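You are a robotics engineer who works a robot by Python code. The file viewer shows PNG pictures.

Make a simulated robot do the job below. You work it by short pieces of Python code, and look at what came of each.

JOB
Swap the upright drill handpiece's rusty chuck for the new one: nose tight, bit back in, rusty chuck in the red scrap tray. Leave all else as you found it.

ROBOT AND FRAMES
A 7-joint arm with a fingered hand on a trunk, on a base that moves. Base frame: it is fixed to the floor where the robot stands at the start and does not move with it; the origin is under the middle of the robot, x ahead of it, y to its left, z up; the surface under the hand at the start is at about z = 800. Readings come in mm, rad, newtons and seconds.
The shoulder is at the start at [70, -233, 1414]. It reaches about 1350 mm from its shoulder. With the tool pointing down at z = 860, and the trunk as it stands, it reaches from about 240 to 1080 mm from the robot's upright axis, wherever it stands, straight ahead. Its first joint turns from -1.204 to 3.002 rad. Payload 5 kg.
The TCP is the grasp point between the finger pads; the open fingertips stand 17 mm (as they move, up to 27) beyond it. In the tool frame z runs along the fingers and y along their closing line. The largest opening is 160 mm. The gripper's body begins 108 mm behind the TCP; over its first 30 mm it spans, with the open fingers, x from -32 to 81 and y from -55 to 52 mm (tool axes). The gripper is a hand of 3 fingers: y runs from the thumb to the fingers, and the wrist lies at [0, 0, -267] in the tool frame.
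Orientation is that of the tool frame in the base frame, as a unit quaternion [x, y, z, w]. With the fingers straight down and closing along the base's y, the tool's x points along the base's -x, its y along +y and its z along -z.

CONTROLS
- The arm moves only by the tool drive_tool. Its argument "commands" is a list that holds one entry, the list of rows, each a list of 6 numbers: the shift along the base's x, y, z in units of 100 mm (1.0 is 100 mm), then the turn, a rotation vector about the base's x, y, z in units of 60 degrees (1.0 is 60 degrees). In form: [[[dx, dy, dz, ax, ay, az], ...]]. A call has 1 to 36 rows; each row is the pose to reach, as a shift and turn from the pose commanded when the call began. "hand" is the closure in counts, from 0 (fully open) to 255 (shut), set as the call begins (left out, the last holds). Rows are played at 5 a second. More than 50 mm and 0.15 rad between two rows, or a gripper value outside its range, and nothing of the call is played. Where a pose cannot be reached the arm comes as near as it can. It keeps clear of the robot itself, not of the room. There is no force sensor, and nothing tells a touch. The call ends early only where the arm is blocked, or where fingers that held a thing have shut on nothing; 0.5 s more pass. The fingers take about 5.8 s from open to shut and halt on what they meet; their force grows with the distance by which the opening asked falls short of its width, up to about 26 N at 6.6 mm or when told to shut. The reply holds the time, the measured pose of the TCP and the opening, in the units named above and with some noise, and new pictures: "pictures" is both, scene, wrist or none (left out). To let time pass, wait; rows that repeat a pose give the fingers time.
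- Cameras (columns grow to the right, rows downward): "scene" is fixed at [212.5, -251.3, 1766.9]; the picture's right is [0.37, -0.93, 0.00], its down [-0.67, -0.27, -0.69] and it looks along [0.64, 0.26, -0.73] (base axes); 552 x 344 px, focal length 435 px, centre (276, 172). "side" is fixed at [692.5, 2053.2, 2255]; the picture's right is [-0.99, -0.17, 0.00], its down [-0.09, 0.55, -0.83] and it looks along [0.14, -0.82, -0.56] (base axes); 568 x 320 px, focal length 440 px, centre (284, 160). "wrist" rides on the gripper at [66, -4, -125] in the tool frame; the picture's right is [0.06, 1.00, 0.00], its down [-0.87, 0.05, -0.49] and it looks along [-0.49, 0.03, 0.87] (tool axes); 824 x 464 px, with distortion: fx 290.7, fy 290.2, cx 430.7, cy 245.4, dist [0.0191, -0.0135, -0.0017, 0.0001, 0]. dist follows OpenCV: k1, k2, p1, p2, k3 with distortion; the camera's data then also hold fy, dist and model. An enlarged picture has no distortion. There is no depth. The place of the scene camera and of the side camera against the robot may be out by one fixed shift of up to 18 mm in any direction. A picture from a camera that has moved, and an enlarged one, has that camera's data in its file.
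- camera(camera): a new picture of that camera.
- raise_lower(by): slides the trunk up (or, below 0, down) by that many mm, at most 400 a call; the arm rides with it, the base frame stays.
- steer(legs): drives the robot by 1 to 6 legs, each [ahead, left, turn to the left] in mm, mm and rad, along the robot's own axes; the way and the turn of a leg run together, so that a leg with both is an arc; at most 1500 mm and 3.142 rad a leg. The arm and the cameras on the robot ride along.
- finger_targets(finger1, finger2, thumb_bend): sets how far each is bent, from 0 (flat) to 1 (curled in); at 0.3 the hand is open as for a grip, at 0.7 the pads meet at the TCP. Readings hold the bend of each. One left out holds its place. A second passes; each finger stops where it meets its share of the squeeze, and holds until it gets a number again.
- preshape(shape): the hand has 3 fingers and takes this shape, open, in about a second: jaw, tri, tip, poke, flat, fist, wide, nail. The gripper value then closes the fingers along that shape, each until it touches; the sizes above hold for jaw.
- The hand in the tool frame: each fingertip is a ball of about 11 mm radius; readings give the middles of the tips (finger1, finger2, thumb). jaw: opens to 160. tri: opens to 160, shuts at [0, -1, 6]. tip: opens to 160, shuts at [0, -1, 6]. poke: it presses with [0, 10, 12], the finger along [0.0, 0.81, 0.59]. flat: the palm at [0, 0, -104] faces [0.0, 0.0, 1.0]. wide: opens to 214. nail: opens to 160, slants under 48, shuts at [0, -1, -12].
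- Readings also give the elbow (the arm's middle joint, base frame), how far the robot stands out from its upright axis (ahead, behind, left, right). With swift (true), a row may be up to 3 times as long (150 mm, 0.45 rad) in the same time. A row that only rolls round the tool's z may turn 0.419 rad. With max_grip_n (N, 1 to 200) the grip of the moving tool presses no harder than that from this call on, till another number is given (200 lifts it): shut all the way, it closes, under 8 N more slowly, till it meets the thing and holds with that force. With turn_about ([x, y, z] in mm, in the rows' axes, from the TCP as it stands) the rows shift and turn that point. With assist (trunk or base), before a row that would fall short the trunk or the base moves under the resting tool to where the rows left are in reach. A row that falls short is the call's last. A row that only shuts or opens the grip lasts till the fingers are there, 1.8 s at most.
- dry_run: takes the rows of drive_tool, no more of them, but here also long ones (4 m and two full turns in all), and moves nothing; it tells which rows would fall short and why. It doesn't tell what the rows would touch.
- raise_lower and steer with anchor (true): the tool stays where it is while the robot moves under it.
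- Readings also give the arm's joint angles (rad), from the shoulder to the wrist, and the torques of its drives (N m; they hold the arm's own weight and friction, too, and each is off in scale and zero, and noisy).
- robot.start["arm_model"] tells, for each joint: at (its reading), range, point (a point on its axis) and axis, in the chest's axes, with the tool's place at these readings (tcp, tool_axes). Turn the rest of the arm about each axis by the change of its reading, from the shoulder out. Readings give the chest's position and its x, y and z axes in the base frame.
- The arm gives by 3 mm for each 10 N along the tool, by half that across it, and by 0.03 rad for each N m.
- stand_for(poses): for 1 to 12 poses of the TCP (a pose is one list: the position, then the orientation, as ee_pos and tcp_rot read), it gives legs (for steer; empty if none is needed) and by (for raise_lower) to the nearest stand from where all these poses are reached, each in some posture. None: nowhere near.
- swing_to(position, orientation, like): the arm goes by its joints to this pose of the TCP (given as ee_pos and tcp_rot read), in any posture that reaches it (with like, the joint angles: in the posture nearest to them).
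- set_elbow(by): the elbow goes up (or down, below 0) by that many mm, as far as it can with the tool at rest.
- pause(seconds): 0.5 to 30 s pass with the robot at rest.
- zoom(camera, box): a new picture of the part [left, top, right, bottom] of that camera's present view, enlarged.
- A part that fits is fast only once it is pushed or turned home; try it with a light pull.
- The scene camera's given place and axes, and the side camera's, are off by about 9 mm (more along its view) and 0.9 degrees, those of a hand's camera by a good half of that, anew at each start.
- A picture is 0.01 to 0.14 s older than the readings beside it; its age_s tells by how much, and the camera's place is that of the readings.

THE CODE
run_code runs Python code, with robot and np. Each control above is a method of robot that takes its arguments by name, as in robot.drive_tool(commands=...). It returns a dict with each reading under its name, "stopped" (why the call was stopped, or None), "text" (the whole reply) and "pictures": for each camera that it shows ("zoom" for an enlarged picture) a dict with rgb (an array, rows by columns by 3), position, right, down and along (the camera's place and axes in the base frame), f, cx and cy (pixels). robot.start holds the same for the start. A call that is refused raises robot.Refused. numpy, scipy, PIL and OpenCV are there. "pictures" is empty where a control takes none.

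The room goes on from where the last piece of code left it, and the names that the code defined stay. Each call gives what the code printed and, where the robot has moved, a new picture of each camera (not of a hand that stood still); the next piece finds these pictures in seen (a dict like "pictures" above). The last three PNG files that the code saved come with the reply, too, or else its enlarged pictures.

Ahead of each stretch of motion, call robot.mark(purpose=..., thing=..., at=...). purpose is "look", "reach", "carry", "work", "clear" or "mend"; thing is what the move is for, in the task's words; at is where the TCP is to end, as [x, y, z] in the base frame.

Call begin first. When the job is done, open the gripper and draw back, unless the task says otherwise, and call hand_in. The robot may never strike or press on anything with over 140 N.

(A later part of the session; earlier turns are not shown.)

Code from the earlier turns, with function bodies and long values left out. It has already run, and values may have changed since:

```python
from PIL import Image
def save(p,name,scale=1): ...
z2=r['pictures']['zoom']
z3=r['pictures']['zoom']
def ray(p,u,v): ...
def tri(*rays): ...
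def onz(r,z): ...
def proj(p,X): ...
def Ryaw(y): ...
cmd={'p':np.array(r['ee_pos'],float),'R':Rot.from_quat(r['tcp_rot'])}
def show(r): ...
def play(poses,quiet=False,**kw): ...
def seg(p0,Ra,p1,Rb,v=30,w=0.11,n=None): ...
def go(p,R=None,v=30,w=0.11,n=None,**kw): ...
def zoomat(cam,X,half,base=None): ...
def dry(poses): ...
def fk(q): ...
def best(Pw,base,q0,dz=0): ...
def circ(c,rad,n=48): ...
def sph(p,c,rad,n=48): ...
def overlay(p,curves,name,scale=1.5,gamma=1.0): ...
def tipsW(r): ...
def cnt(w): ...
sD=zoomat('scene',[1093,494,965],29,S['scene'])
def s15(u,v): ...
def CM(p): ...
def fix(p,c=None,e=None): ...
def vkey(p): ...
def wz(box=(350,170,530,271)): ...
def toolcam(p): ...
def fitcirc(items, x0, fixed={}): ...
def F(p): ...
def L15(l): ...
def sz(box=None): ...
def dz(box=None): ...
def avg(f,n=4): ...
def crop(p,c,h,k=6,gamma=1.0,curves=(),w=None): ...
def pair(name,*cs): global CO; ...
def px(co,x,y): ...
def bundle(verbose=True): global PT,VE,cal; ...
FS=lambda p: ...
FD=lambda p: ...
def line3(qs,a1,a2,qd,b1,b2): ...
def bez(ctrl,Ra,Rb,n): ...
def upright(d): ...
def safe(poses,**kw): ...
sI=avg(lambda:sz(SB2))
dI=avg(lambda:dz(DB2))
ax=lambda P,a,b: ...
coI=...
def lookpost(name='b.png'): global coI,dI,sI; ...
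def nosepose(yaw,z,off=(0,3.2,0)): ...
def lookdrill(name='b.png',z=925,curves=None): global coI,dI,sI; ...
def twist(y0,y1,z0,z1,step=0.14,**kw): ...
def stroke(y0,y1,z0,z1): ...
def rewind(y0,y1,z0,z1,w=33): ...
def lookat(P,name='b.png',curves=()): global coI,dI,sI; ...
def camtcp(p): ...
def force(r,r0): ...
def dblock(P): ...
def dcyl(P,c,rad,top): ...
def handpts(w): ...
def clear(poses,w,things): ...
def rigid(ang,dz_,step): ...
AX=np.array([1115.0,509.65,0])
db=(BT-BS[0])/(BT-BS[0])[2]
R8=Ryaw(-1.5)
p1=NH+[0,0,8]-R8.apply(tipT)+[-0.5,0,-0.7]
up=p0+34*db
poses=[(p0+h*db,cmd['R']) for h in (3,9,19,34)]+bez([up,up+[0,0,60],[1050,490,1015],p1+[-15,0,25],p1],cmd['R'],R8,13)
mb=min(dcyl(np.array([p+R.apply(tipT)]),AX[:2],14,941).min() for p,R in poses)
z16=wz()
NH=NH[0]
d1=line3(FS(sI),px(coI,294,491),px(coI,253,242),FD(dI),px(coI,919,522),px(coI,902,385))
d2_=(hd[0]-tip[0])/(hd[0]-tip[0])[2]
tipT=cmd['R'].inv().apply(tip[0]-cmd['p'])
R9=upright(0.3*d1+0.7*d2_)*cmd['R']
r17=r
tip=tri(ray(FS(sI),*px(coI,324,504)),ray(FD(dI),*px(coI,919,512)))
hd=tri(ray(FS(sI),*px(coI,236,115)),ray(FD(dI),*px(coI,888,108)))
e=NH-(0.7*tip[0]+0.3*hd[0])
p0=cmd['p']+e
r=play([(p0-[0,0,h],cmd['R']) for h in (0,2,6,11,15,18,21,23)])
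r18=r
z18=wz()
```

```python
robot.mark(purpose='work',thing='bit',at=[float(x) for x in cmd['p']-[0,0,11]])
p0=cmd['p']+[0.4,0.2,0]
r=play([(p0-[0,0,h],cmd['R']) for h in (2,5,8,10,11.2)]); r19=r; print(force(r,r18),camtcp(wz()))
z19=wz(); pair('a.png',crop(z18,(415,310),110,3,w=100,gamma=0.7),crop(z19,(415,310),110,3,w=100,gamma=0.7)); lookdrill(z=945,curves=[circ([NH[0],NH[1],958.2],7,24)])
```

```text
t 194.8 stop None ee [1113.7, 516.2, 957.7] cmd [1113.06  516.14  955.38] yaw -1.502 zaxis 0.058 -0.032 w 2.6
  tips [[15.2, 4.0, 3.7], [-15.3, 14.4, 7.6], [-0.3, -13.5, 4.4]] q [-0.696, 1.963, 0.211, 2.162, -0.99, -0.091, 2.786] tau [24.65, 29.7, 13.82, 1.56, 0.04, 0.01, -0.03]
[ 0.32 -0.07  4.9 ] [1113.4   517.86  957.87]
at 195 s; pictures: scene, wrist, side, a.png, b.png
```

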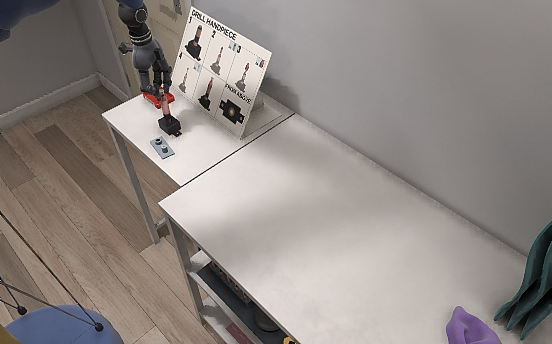

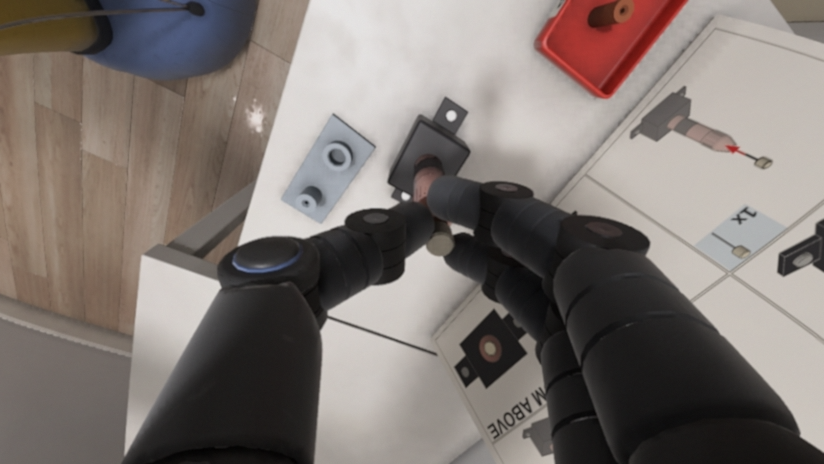

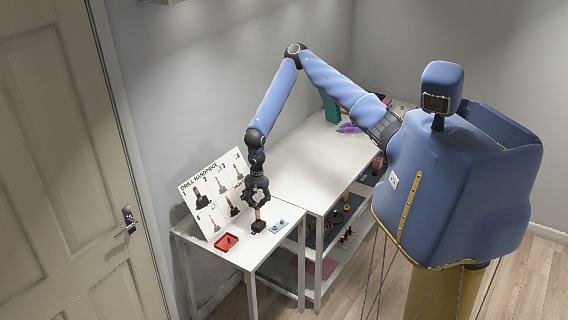

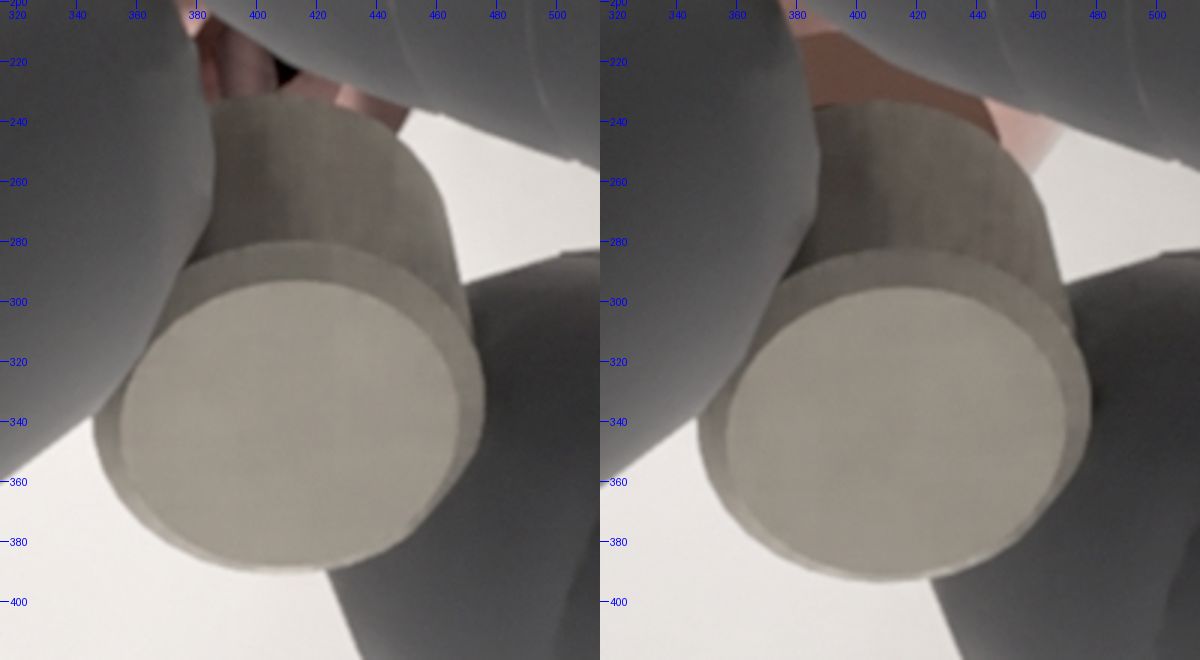

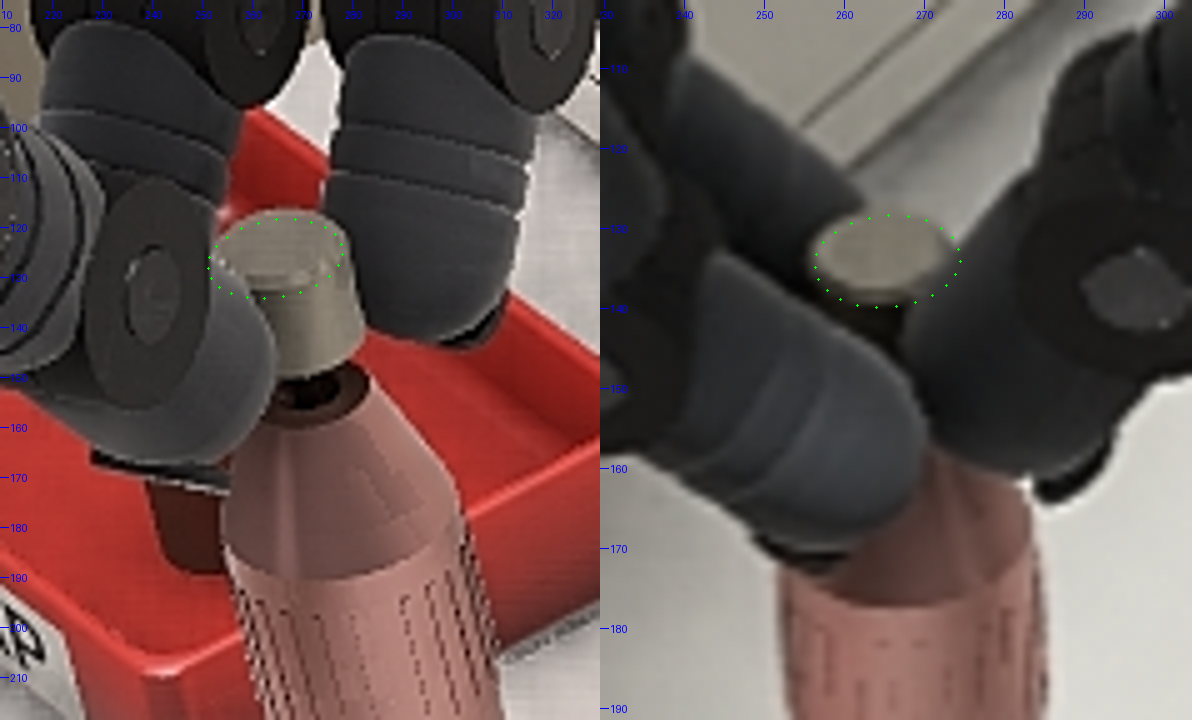

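```python
P=np.array([NH[0],NH[1],950]); cv=[circ([NH[0],NH[1],958.2],7,24),circ([NH[0],NH[1],947.2],7,24)]
pair('a.png',crop(FS(sD),proj(FS(sD),P),36,10,w=30,curves=cv),crop(FS(sI),proj(FS(sI),P),36,10,w=30,curves=cv))
print(tri(ray(FS(sI),*px(coI,277,247)),ray(FD(dI),*px(coI,880,250))),PT['bit'])
```

```text
(array([1115.76,  509.95,  959.35]), [0.11293092733703501, 0.11293092733685492]) [1114.45  510.88  959.05]
at 195 s; pictures: a.png
```

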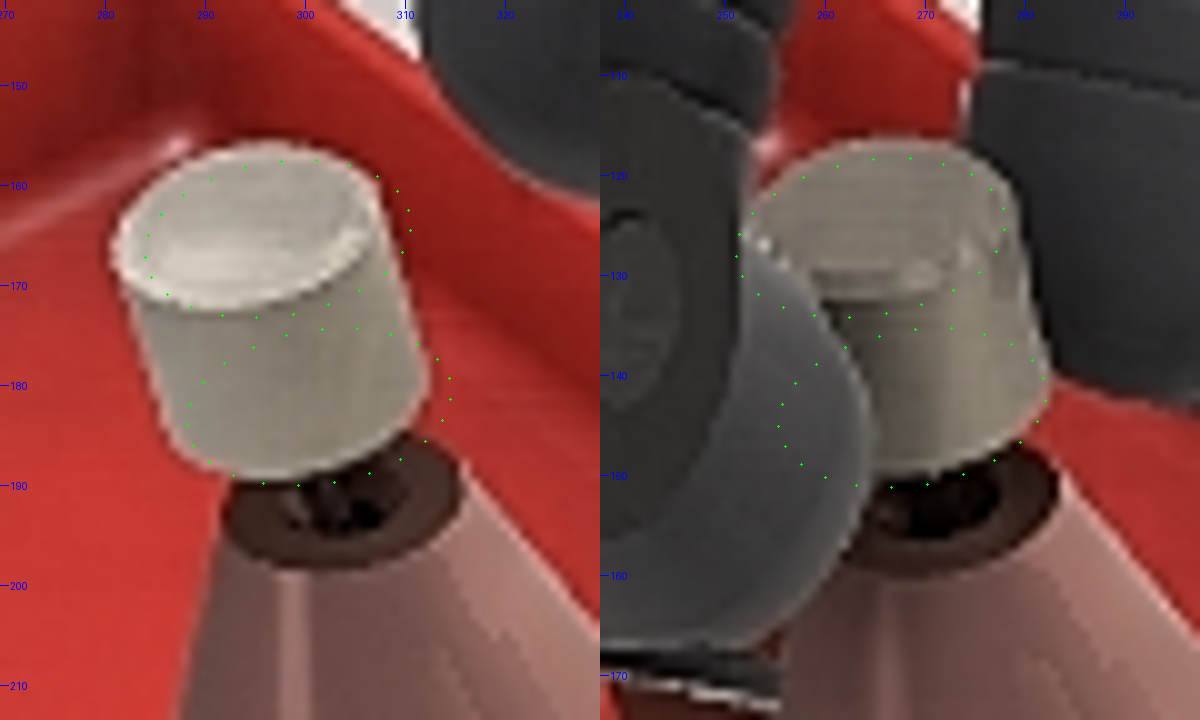

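```python
p0=cmd['p'].copy()
r=play([(p0-[0,0,1.5],cmd['R'])]); print(force(r,r18)); sP=avg(sz,2); zp=wz()
zn=0.5*(r['ee_pos'][2]+camtcp(zp)[2]); print(zn)
r=play([(p0+[0,0,0.6],cmd['R']),(p0+[0,0,2.3],cmd['R'])]); print(force(r,r18)); sU=avg(sz,2); zu=wz()
pair('a.png',crop(FS(sP),proj(FS(sP),P),36,10,w=30,curves=cv),crop(FS(sU),proj(FS(sU),P),36,10,w=30,curves=cv))
pair('b.png',crop(zp,(415,310),110,3,w=100,gamma=0.7),crop(zu,(415,310),110,3,w=100,gamma=0.7))
```

```text
t 195.3 stop None ee [1113.4, 516.3, 957.0] cmd [1113.06  516.14  953.88] yaw -1.502 zaxis 0.058 -0.032 w 3.0
  tips [[15.2, 4.0, 3.7], [-15.3, 14.4, 7.6], [-0.3, -13.5, 4.4]] q [-0.7, 1.967, 0.213, 2.161, -0.988, -0.091, 2.787] tau [23.91, 28.67, 12.82, 1.14, -0.02, 0.23, -0.03]
[ 0.39 -0.76  6.99]
957.1047285742525
t 195.9 stop None ee [1113.8, 515.7, 957.8] cmd [1113.06  516.14  957.68] yaw -1.502 zaxis 0.058 -0.032 w 2.3
  tips [[15.2, 4.0, 3.7], [-15.3, 14.4, 7.6], [0.5, -14.2, 3.7]] q [-0.693, 1.963, 0.209, 2.164, -0.993, -0.091, 2.787] tau [26.23, 30.15, 15.05, 0.79, -0.07, -0.06, 0.01]
[-0.09  0.18  1.37]
at 196 s; pictures: scene, wrist, side, a.png, b.png
```

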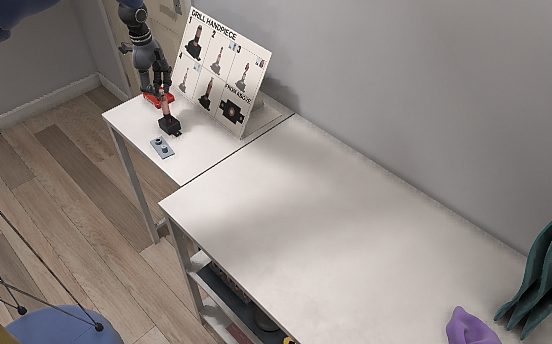

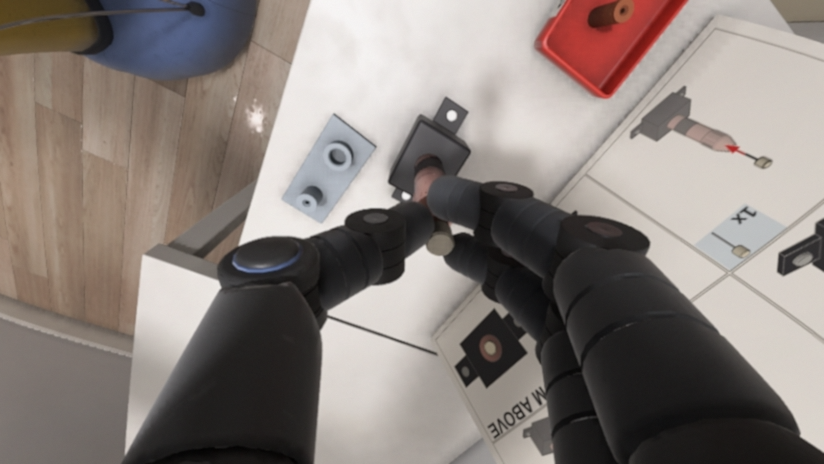

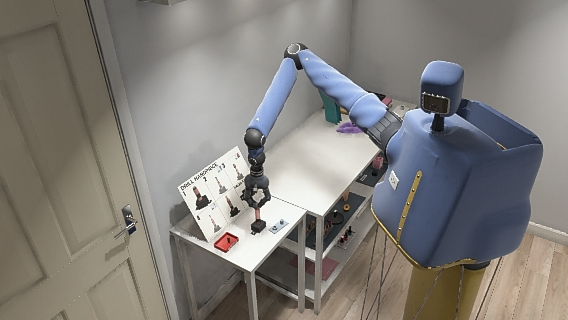

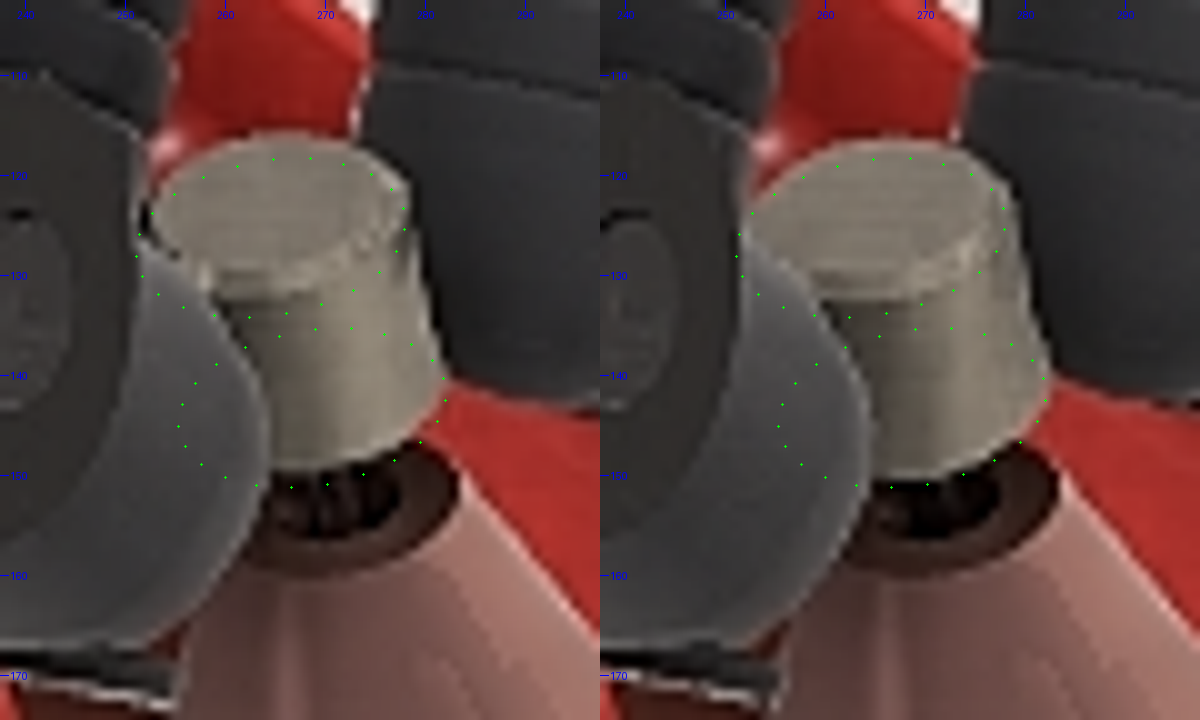

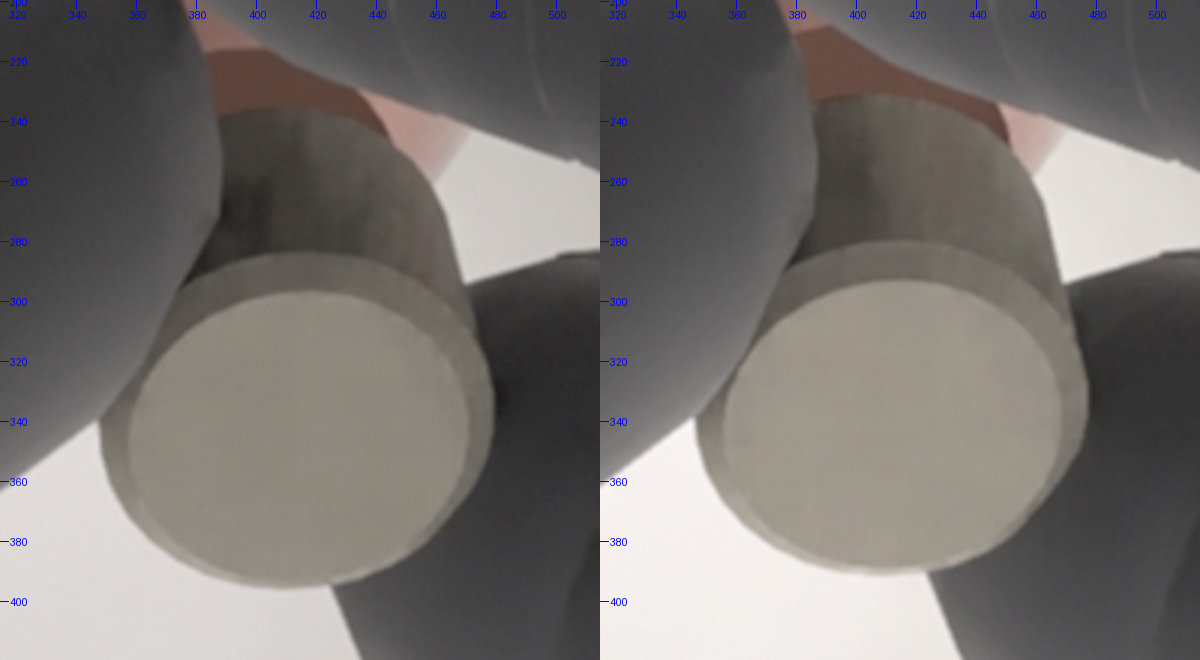

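```python
r=play([(cmd['p']+[0,0,1.2],cmd['R'])]); print(force(r,r18)); sV=avg(sz,2); zv=wz()
pair('a.png',crop(FS(sU),proj(FS(sU),P),36,10,w=30,curves=cv),crop(FS(sV),proj(FS(sV),P),36,10,w=30,curves=cv))
pair('b.png',crop(zu,(415,290),110,3,w=100,gamma=0.7),crop(zv,(415,290),110,3,w=100,gamma=0.7))
```

```text
t 196.1 stop None ee [1113.8, 515.9, 957.9] cmd [1113.06  516.14  958.88] yaw -1.503 zaxis 0.055 -0.032 w 2.2
  tips [[15.2, 4.0, 3.7], [-15.3, 14.4, 7.6], [0.5, -14.2, 3.7]] q [-0.693, 1.963, 0.211, 2.164, -0.993, -0.091, 2.787] tau [27.49, 30.6, 14.94, 0.59, -0.17, 0.12, -0.17]
[-0.19 -0.45 -0.26]
at 196 s; pictures: scene, wrist, side, a.png, b.png
```

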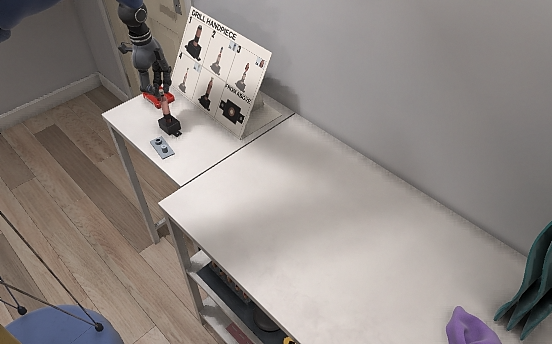

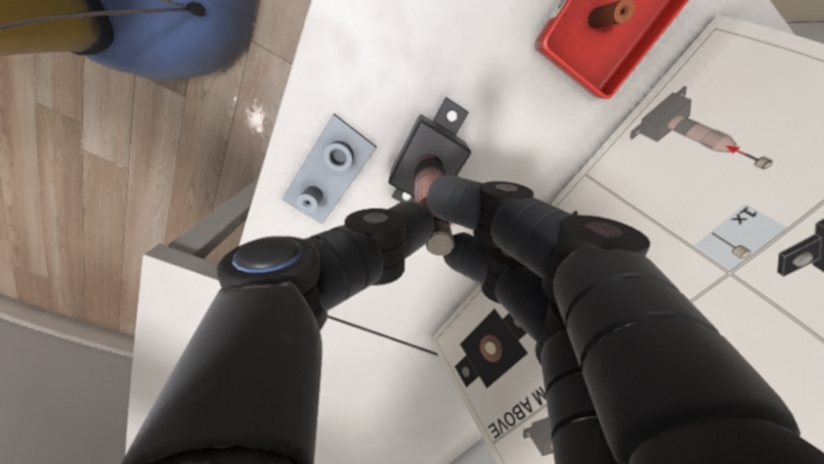

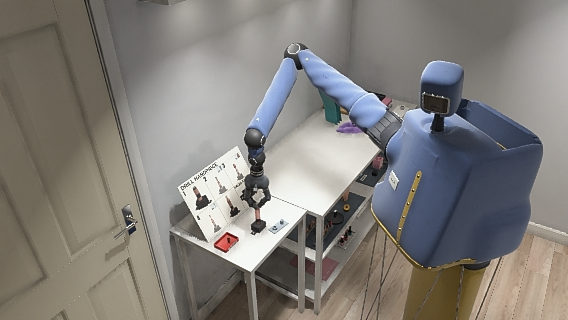

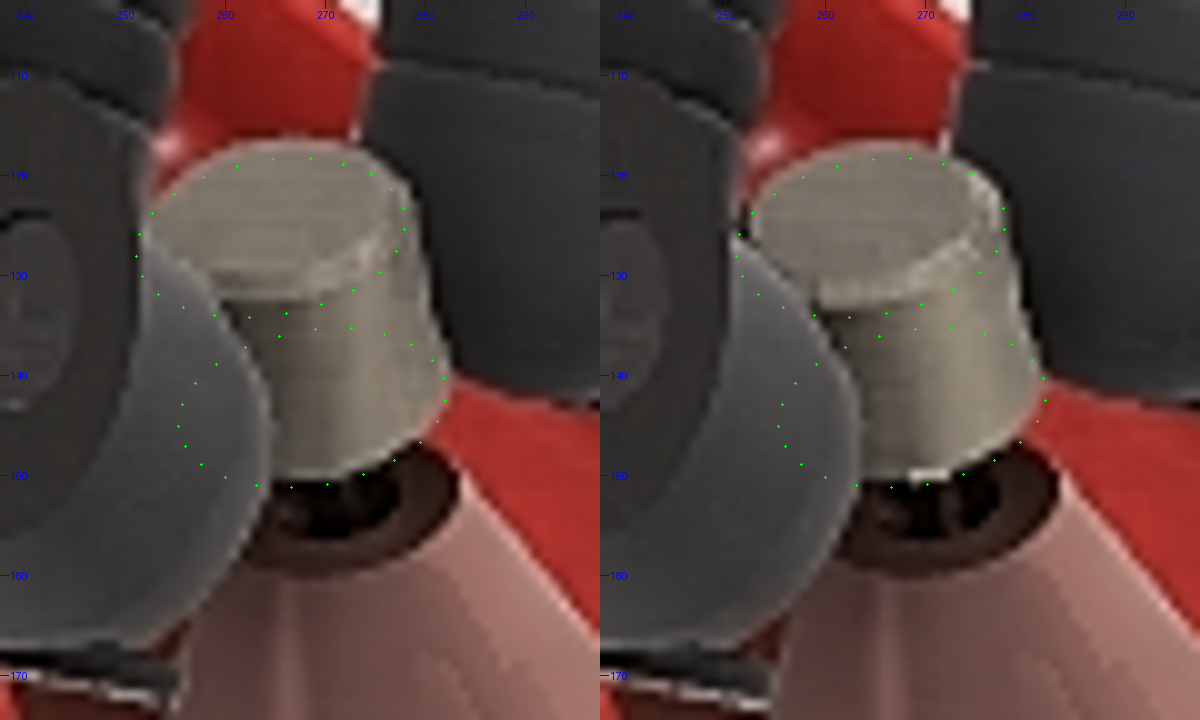

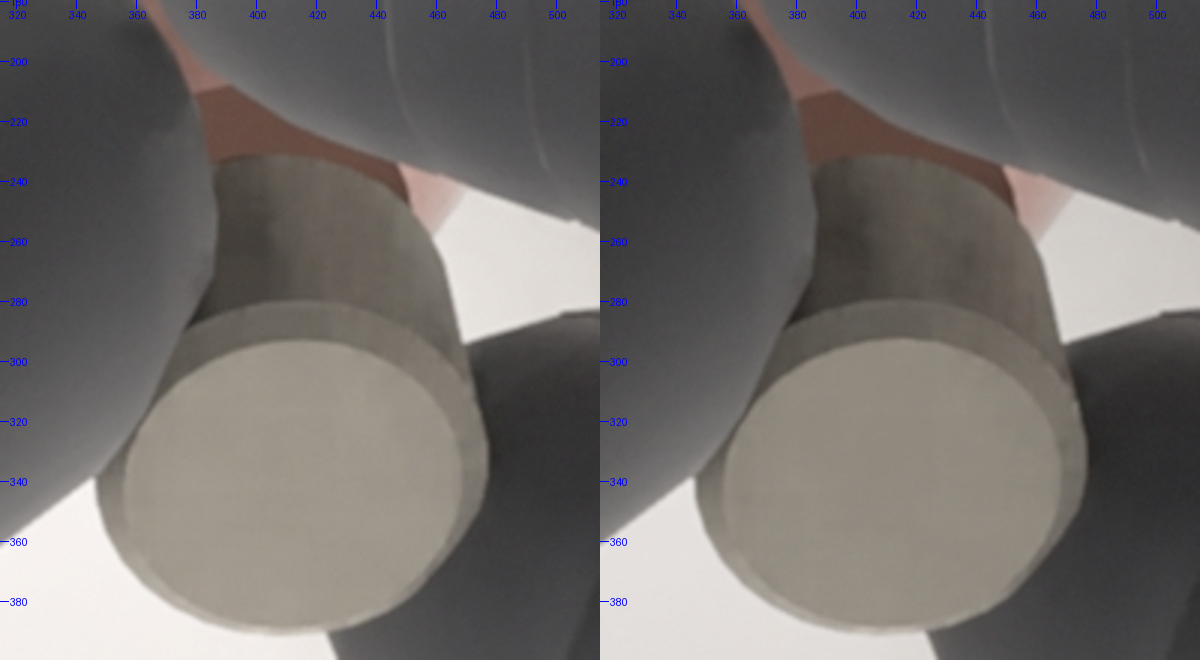

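```python
robot.mark(purpose='clear',thing='bit',at=[1060,580,1070])
r=play([(cmd['p'],cmd['R'])],hand=cnt(30),quiet=True)
p0=cmd['p'].copy(); up=p0+[0,0,32]
poses=[(p0+[0,0,h],cmd['R']) for h in (5,17,32)]+bez([up,up+[0,0,50],[1060,580,1070]],cmd['R'],Ryaw(-1.3),8)
r=safe(poses,hand=cnt(70))
sV=avg(sz,3); dV=avg(dz,3)
P2=np.array([NH[0],NH[1],925]); 
pair('a.png',crop(FS(sD),proj(FS(sD),P2),72,5,w=60,curves=cv),crop(FS(sV),proj(FS(sV),P2),72,5,w=60,curves=cv))
zf=robot.zoom(camera='scene',box=[125,80,205,165])['pictures']['zoom']; zg=robot.zoom(camera='side',box=[205,190,300,260])['pictures']['zoom']
im=Image.new('RGB',(1136,664)); im.paste(Image.fromarray(z2['rgb']),(0,0)); im.paste(Image.fromarray(zf['rgb']),(568,0)); im.paste(Image.fromarray(z3['rgb']),(0,344)); im.paste(Image.fromarray(zg['rgb']),(568,344)); im.save('b.png')
lookdrill('c.png',z=935,curves=[])
```

```text
t 199.9 stop None ee [1061.6, 580.5, 1070.9] cmd [1060.  580. 1070.] yaw -1.307 zaxis 0.004 -0.005 w 69.4
  tips [[14.5, 44.8, 6.2], [-14.4, 45.4, 6.9], [0.3, -46.9, 4.7]] q [-0.525, 2.054, 0.283, 2.309, -1.087, 0.11, 2.786] tau [26.42, 30.7, 15.39, -1.29, 0.03, 0.17, 0.01]
at 200 s; pictures: scene, wrist, side, a.png, b.png, c.png
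```

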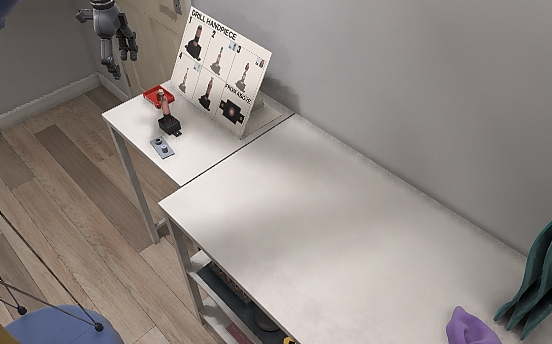

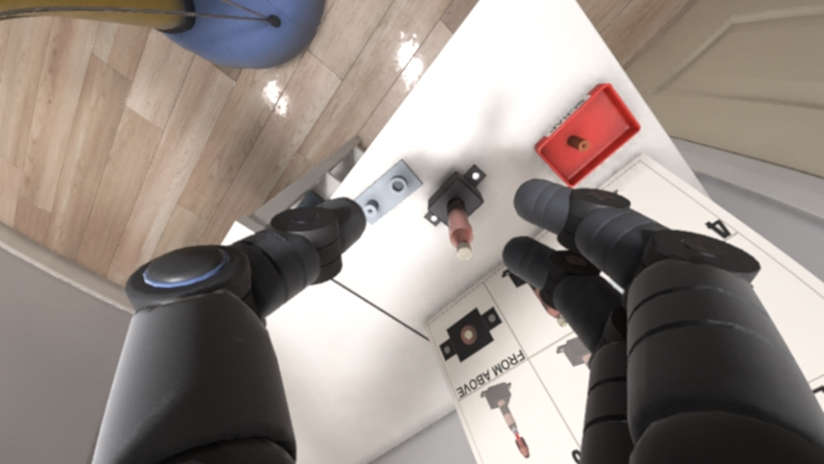

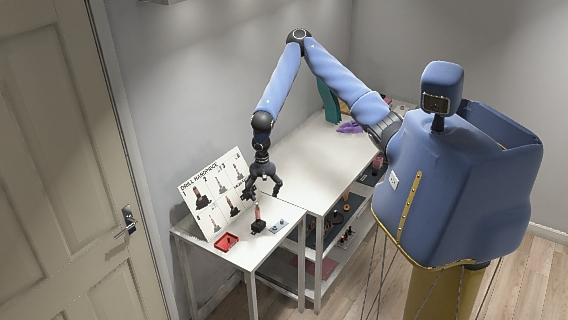

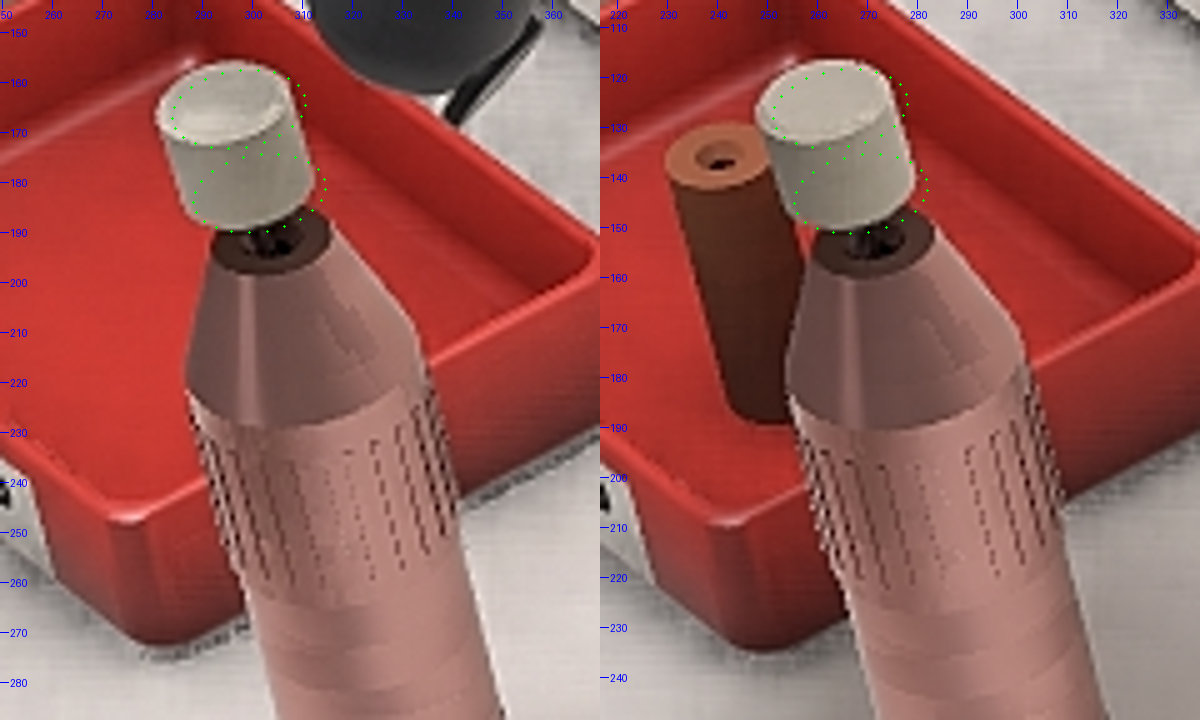

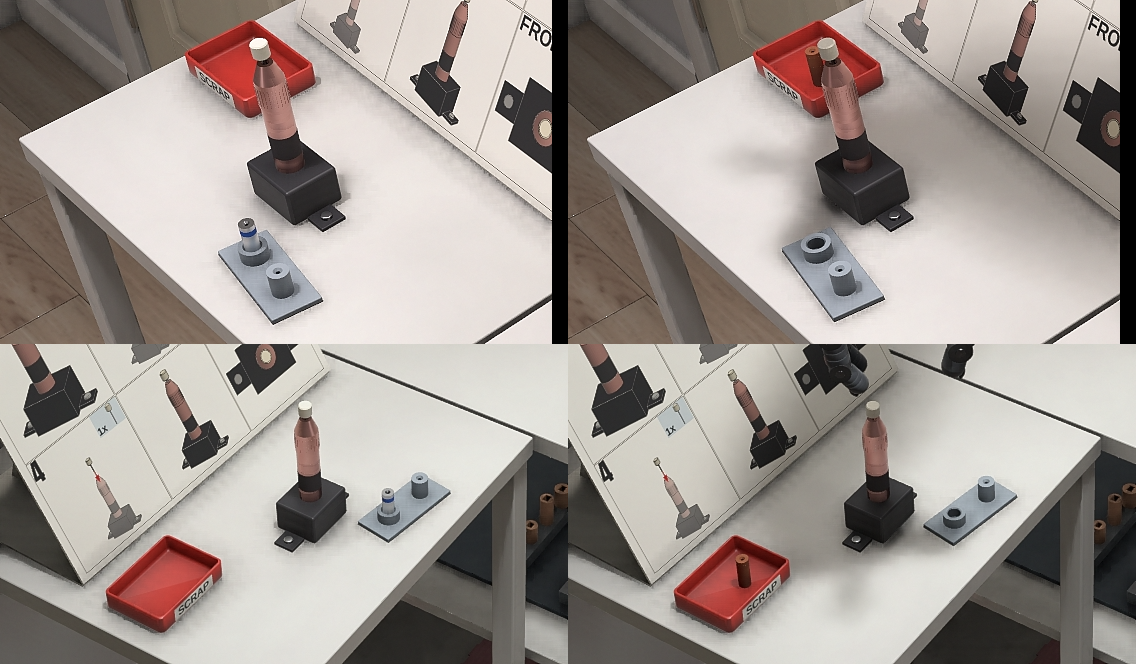

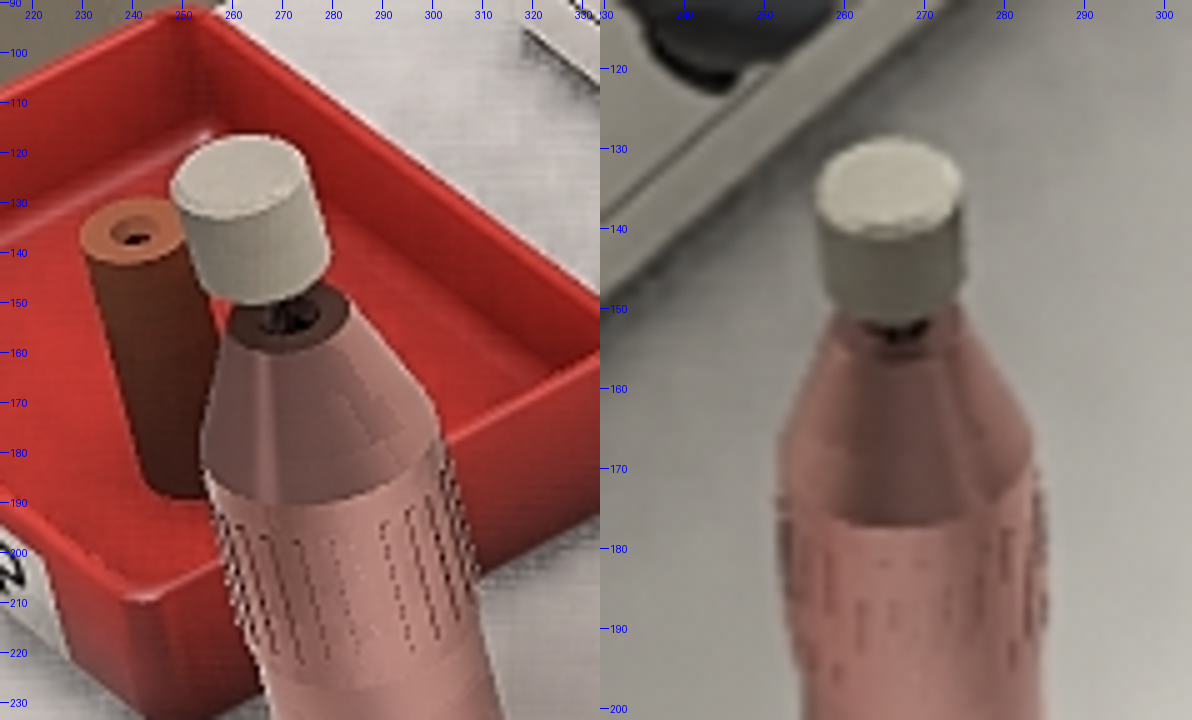

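Request:
hand_in()

```text
Handed in.
```

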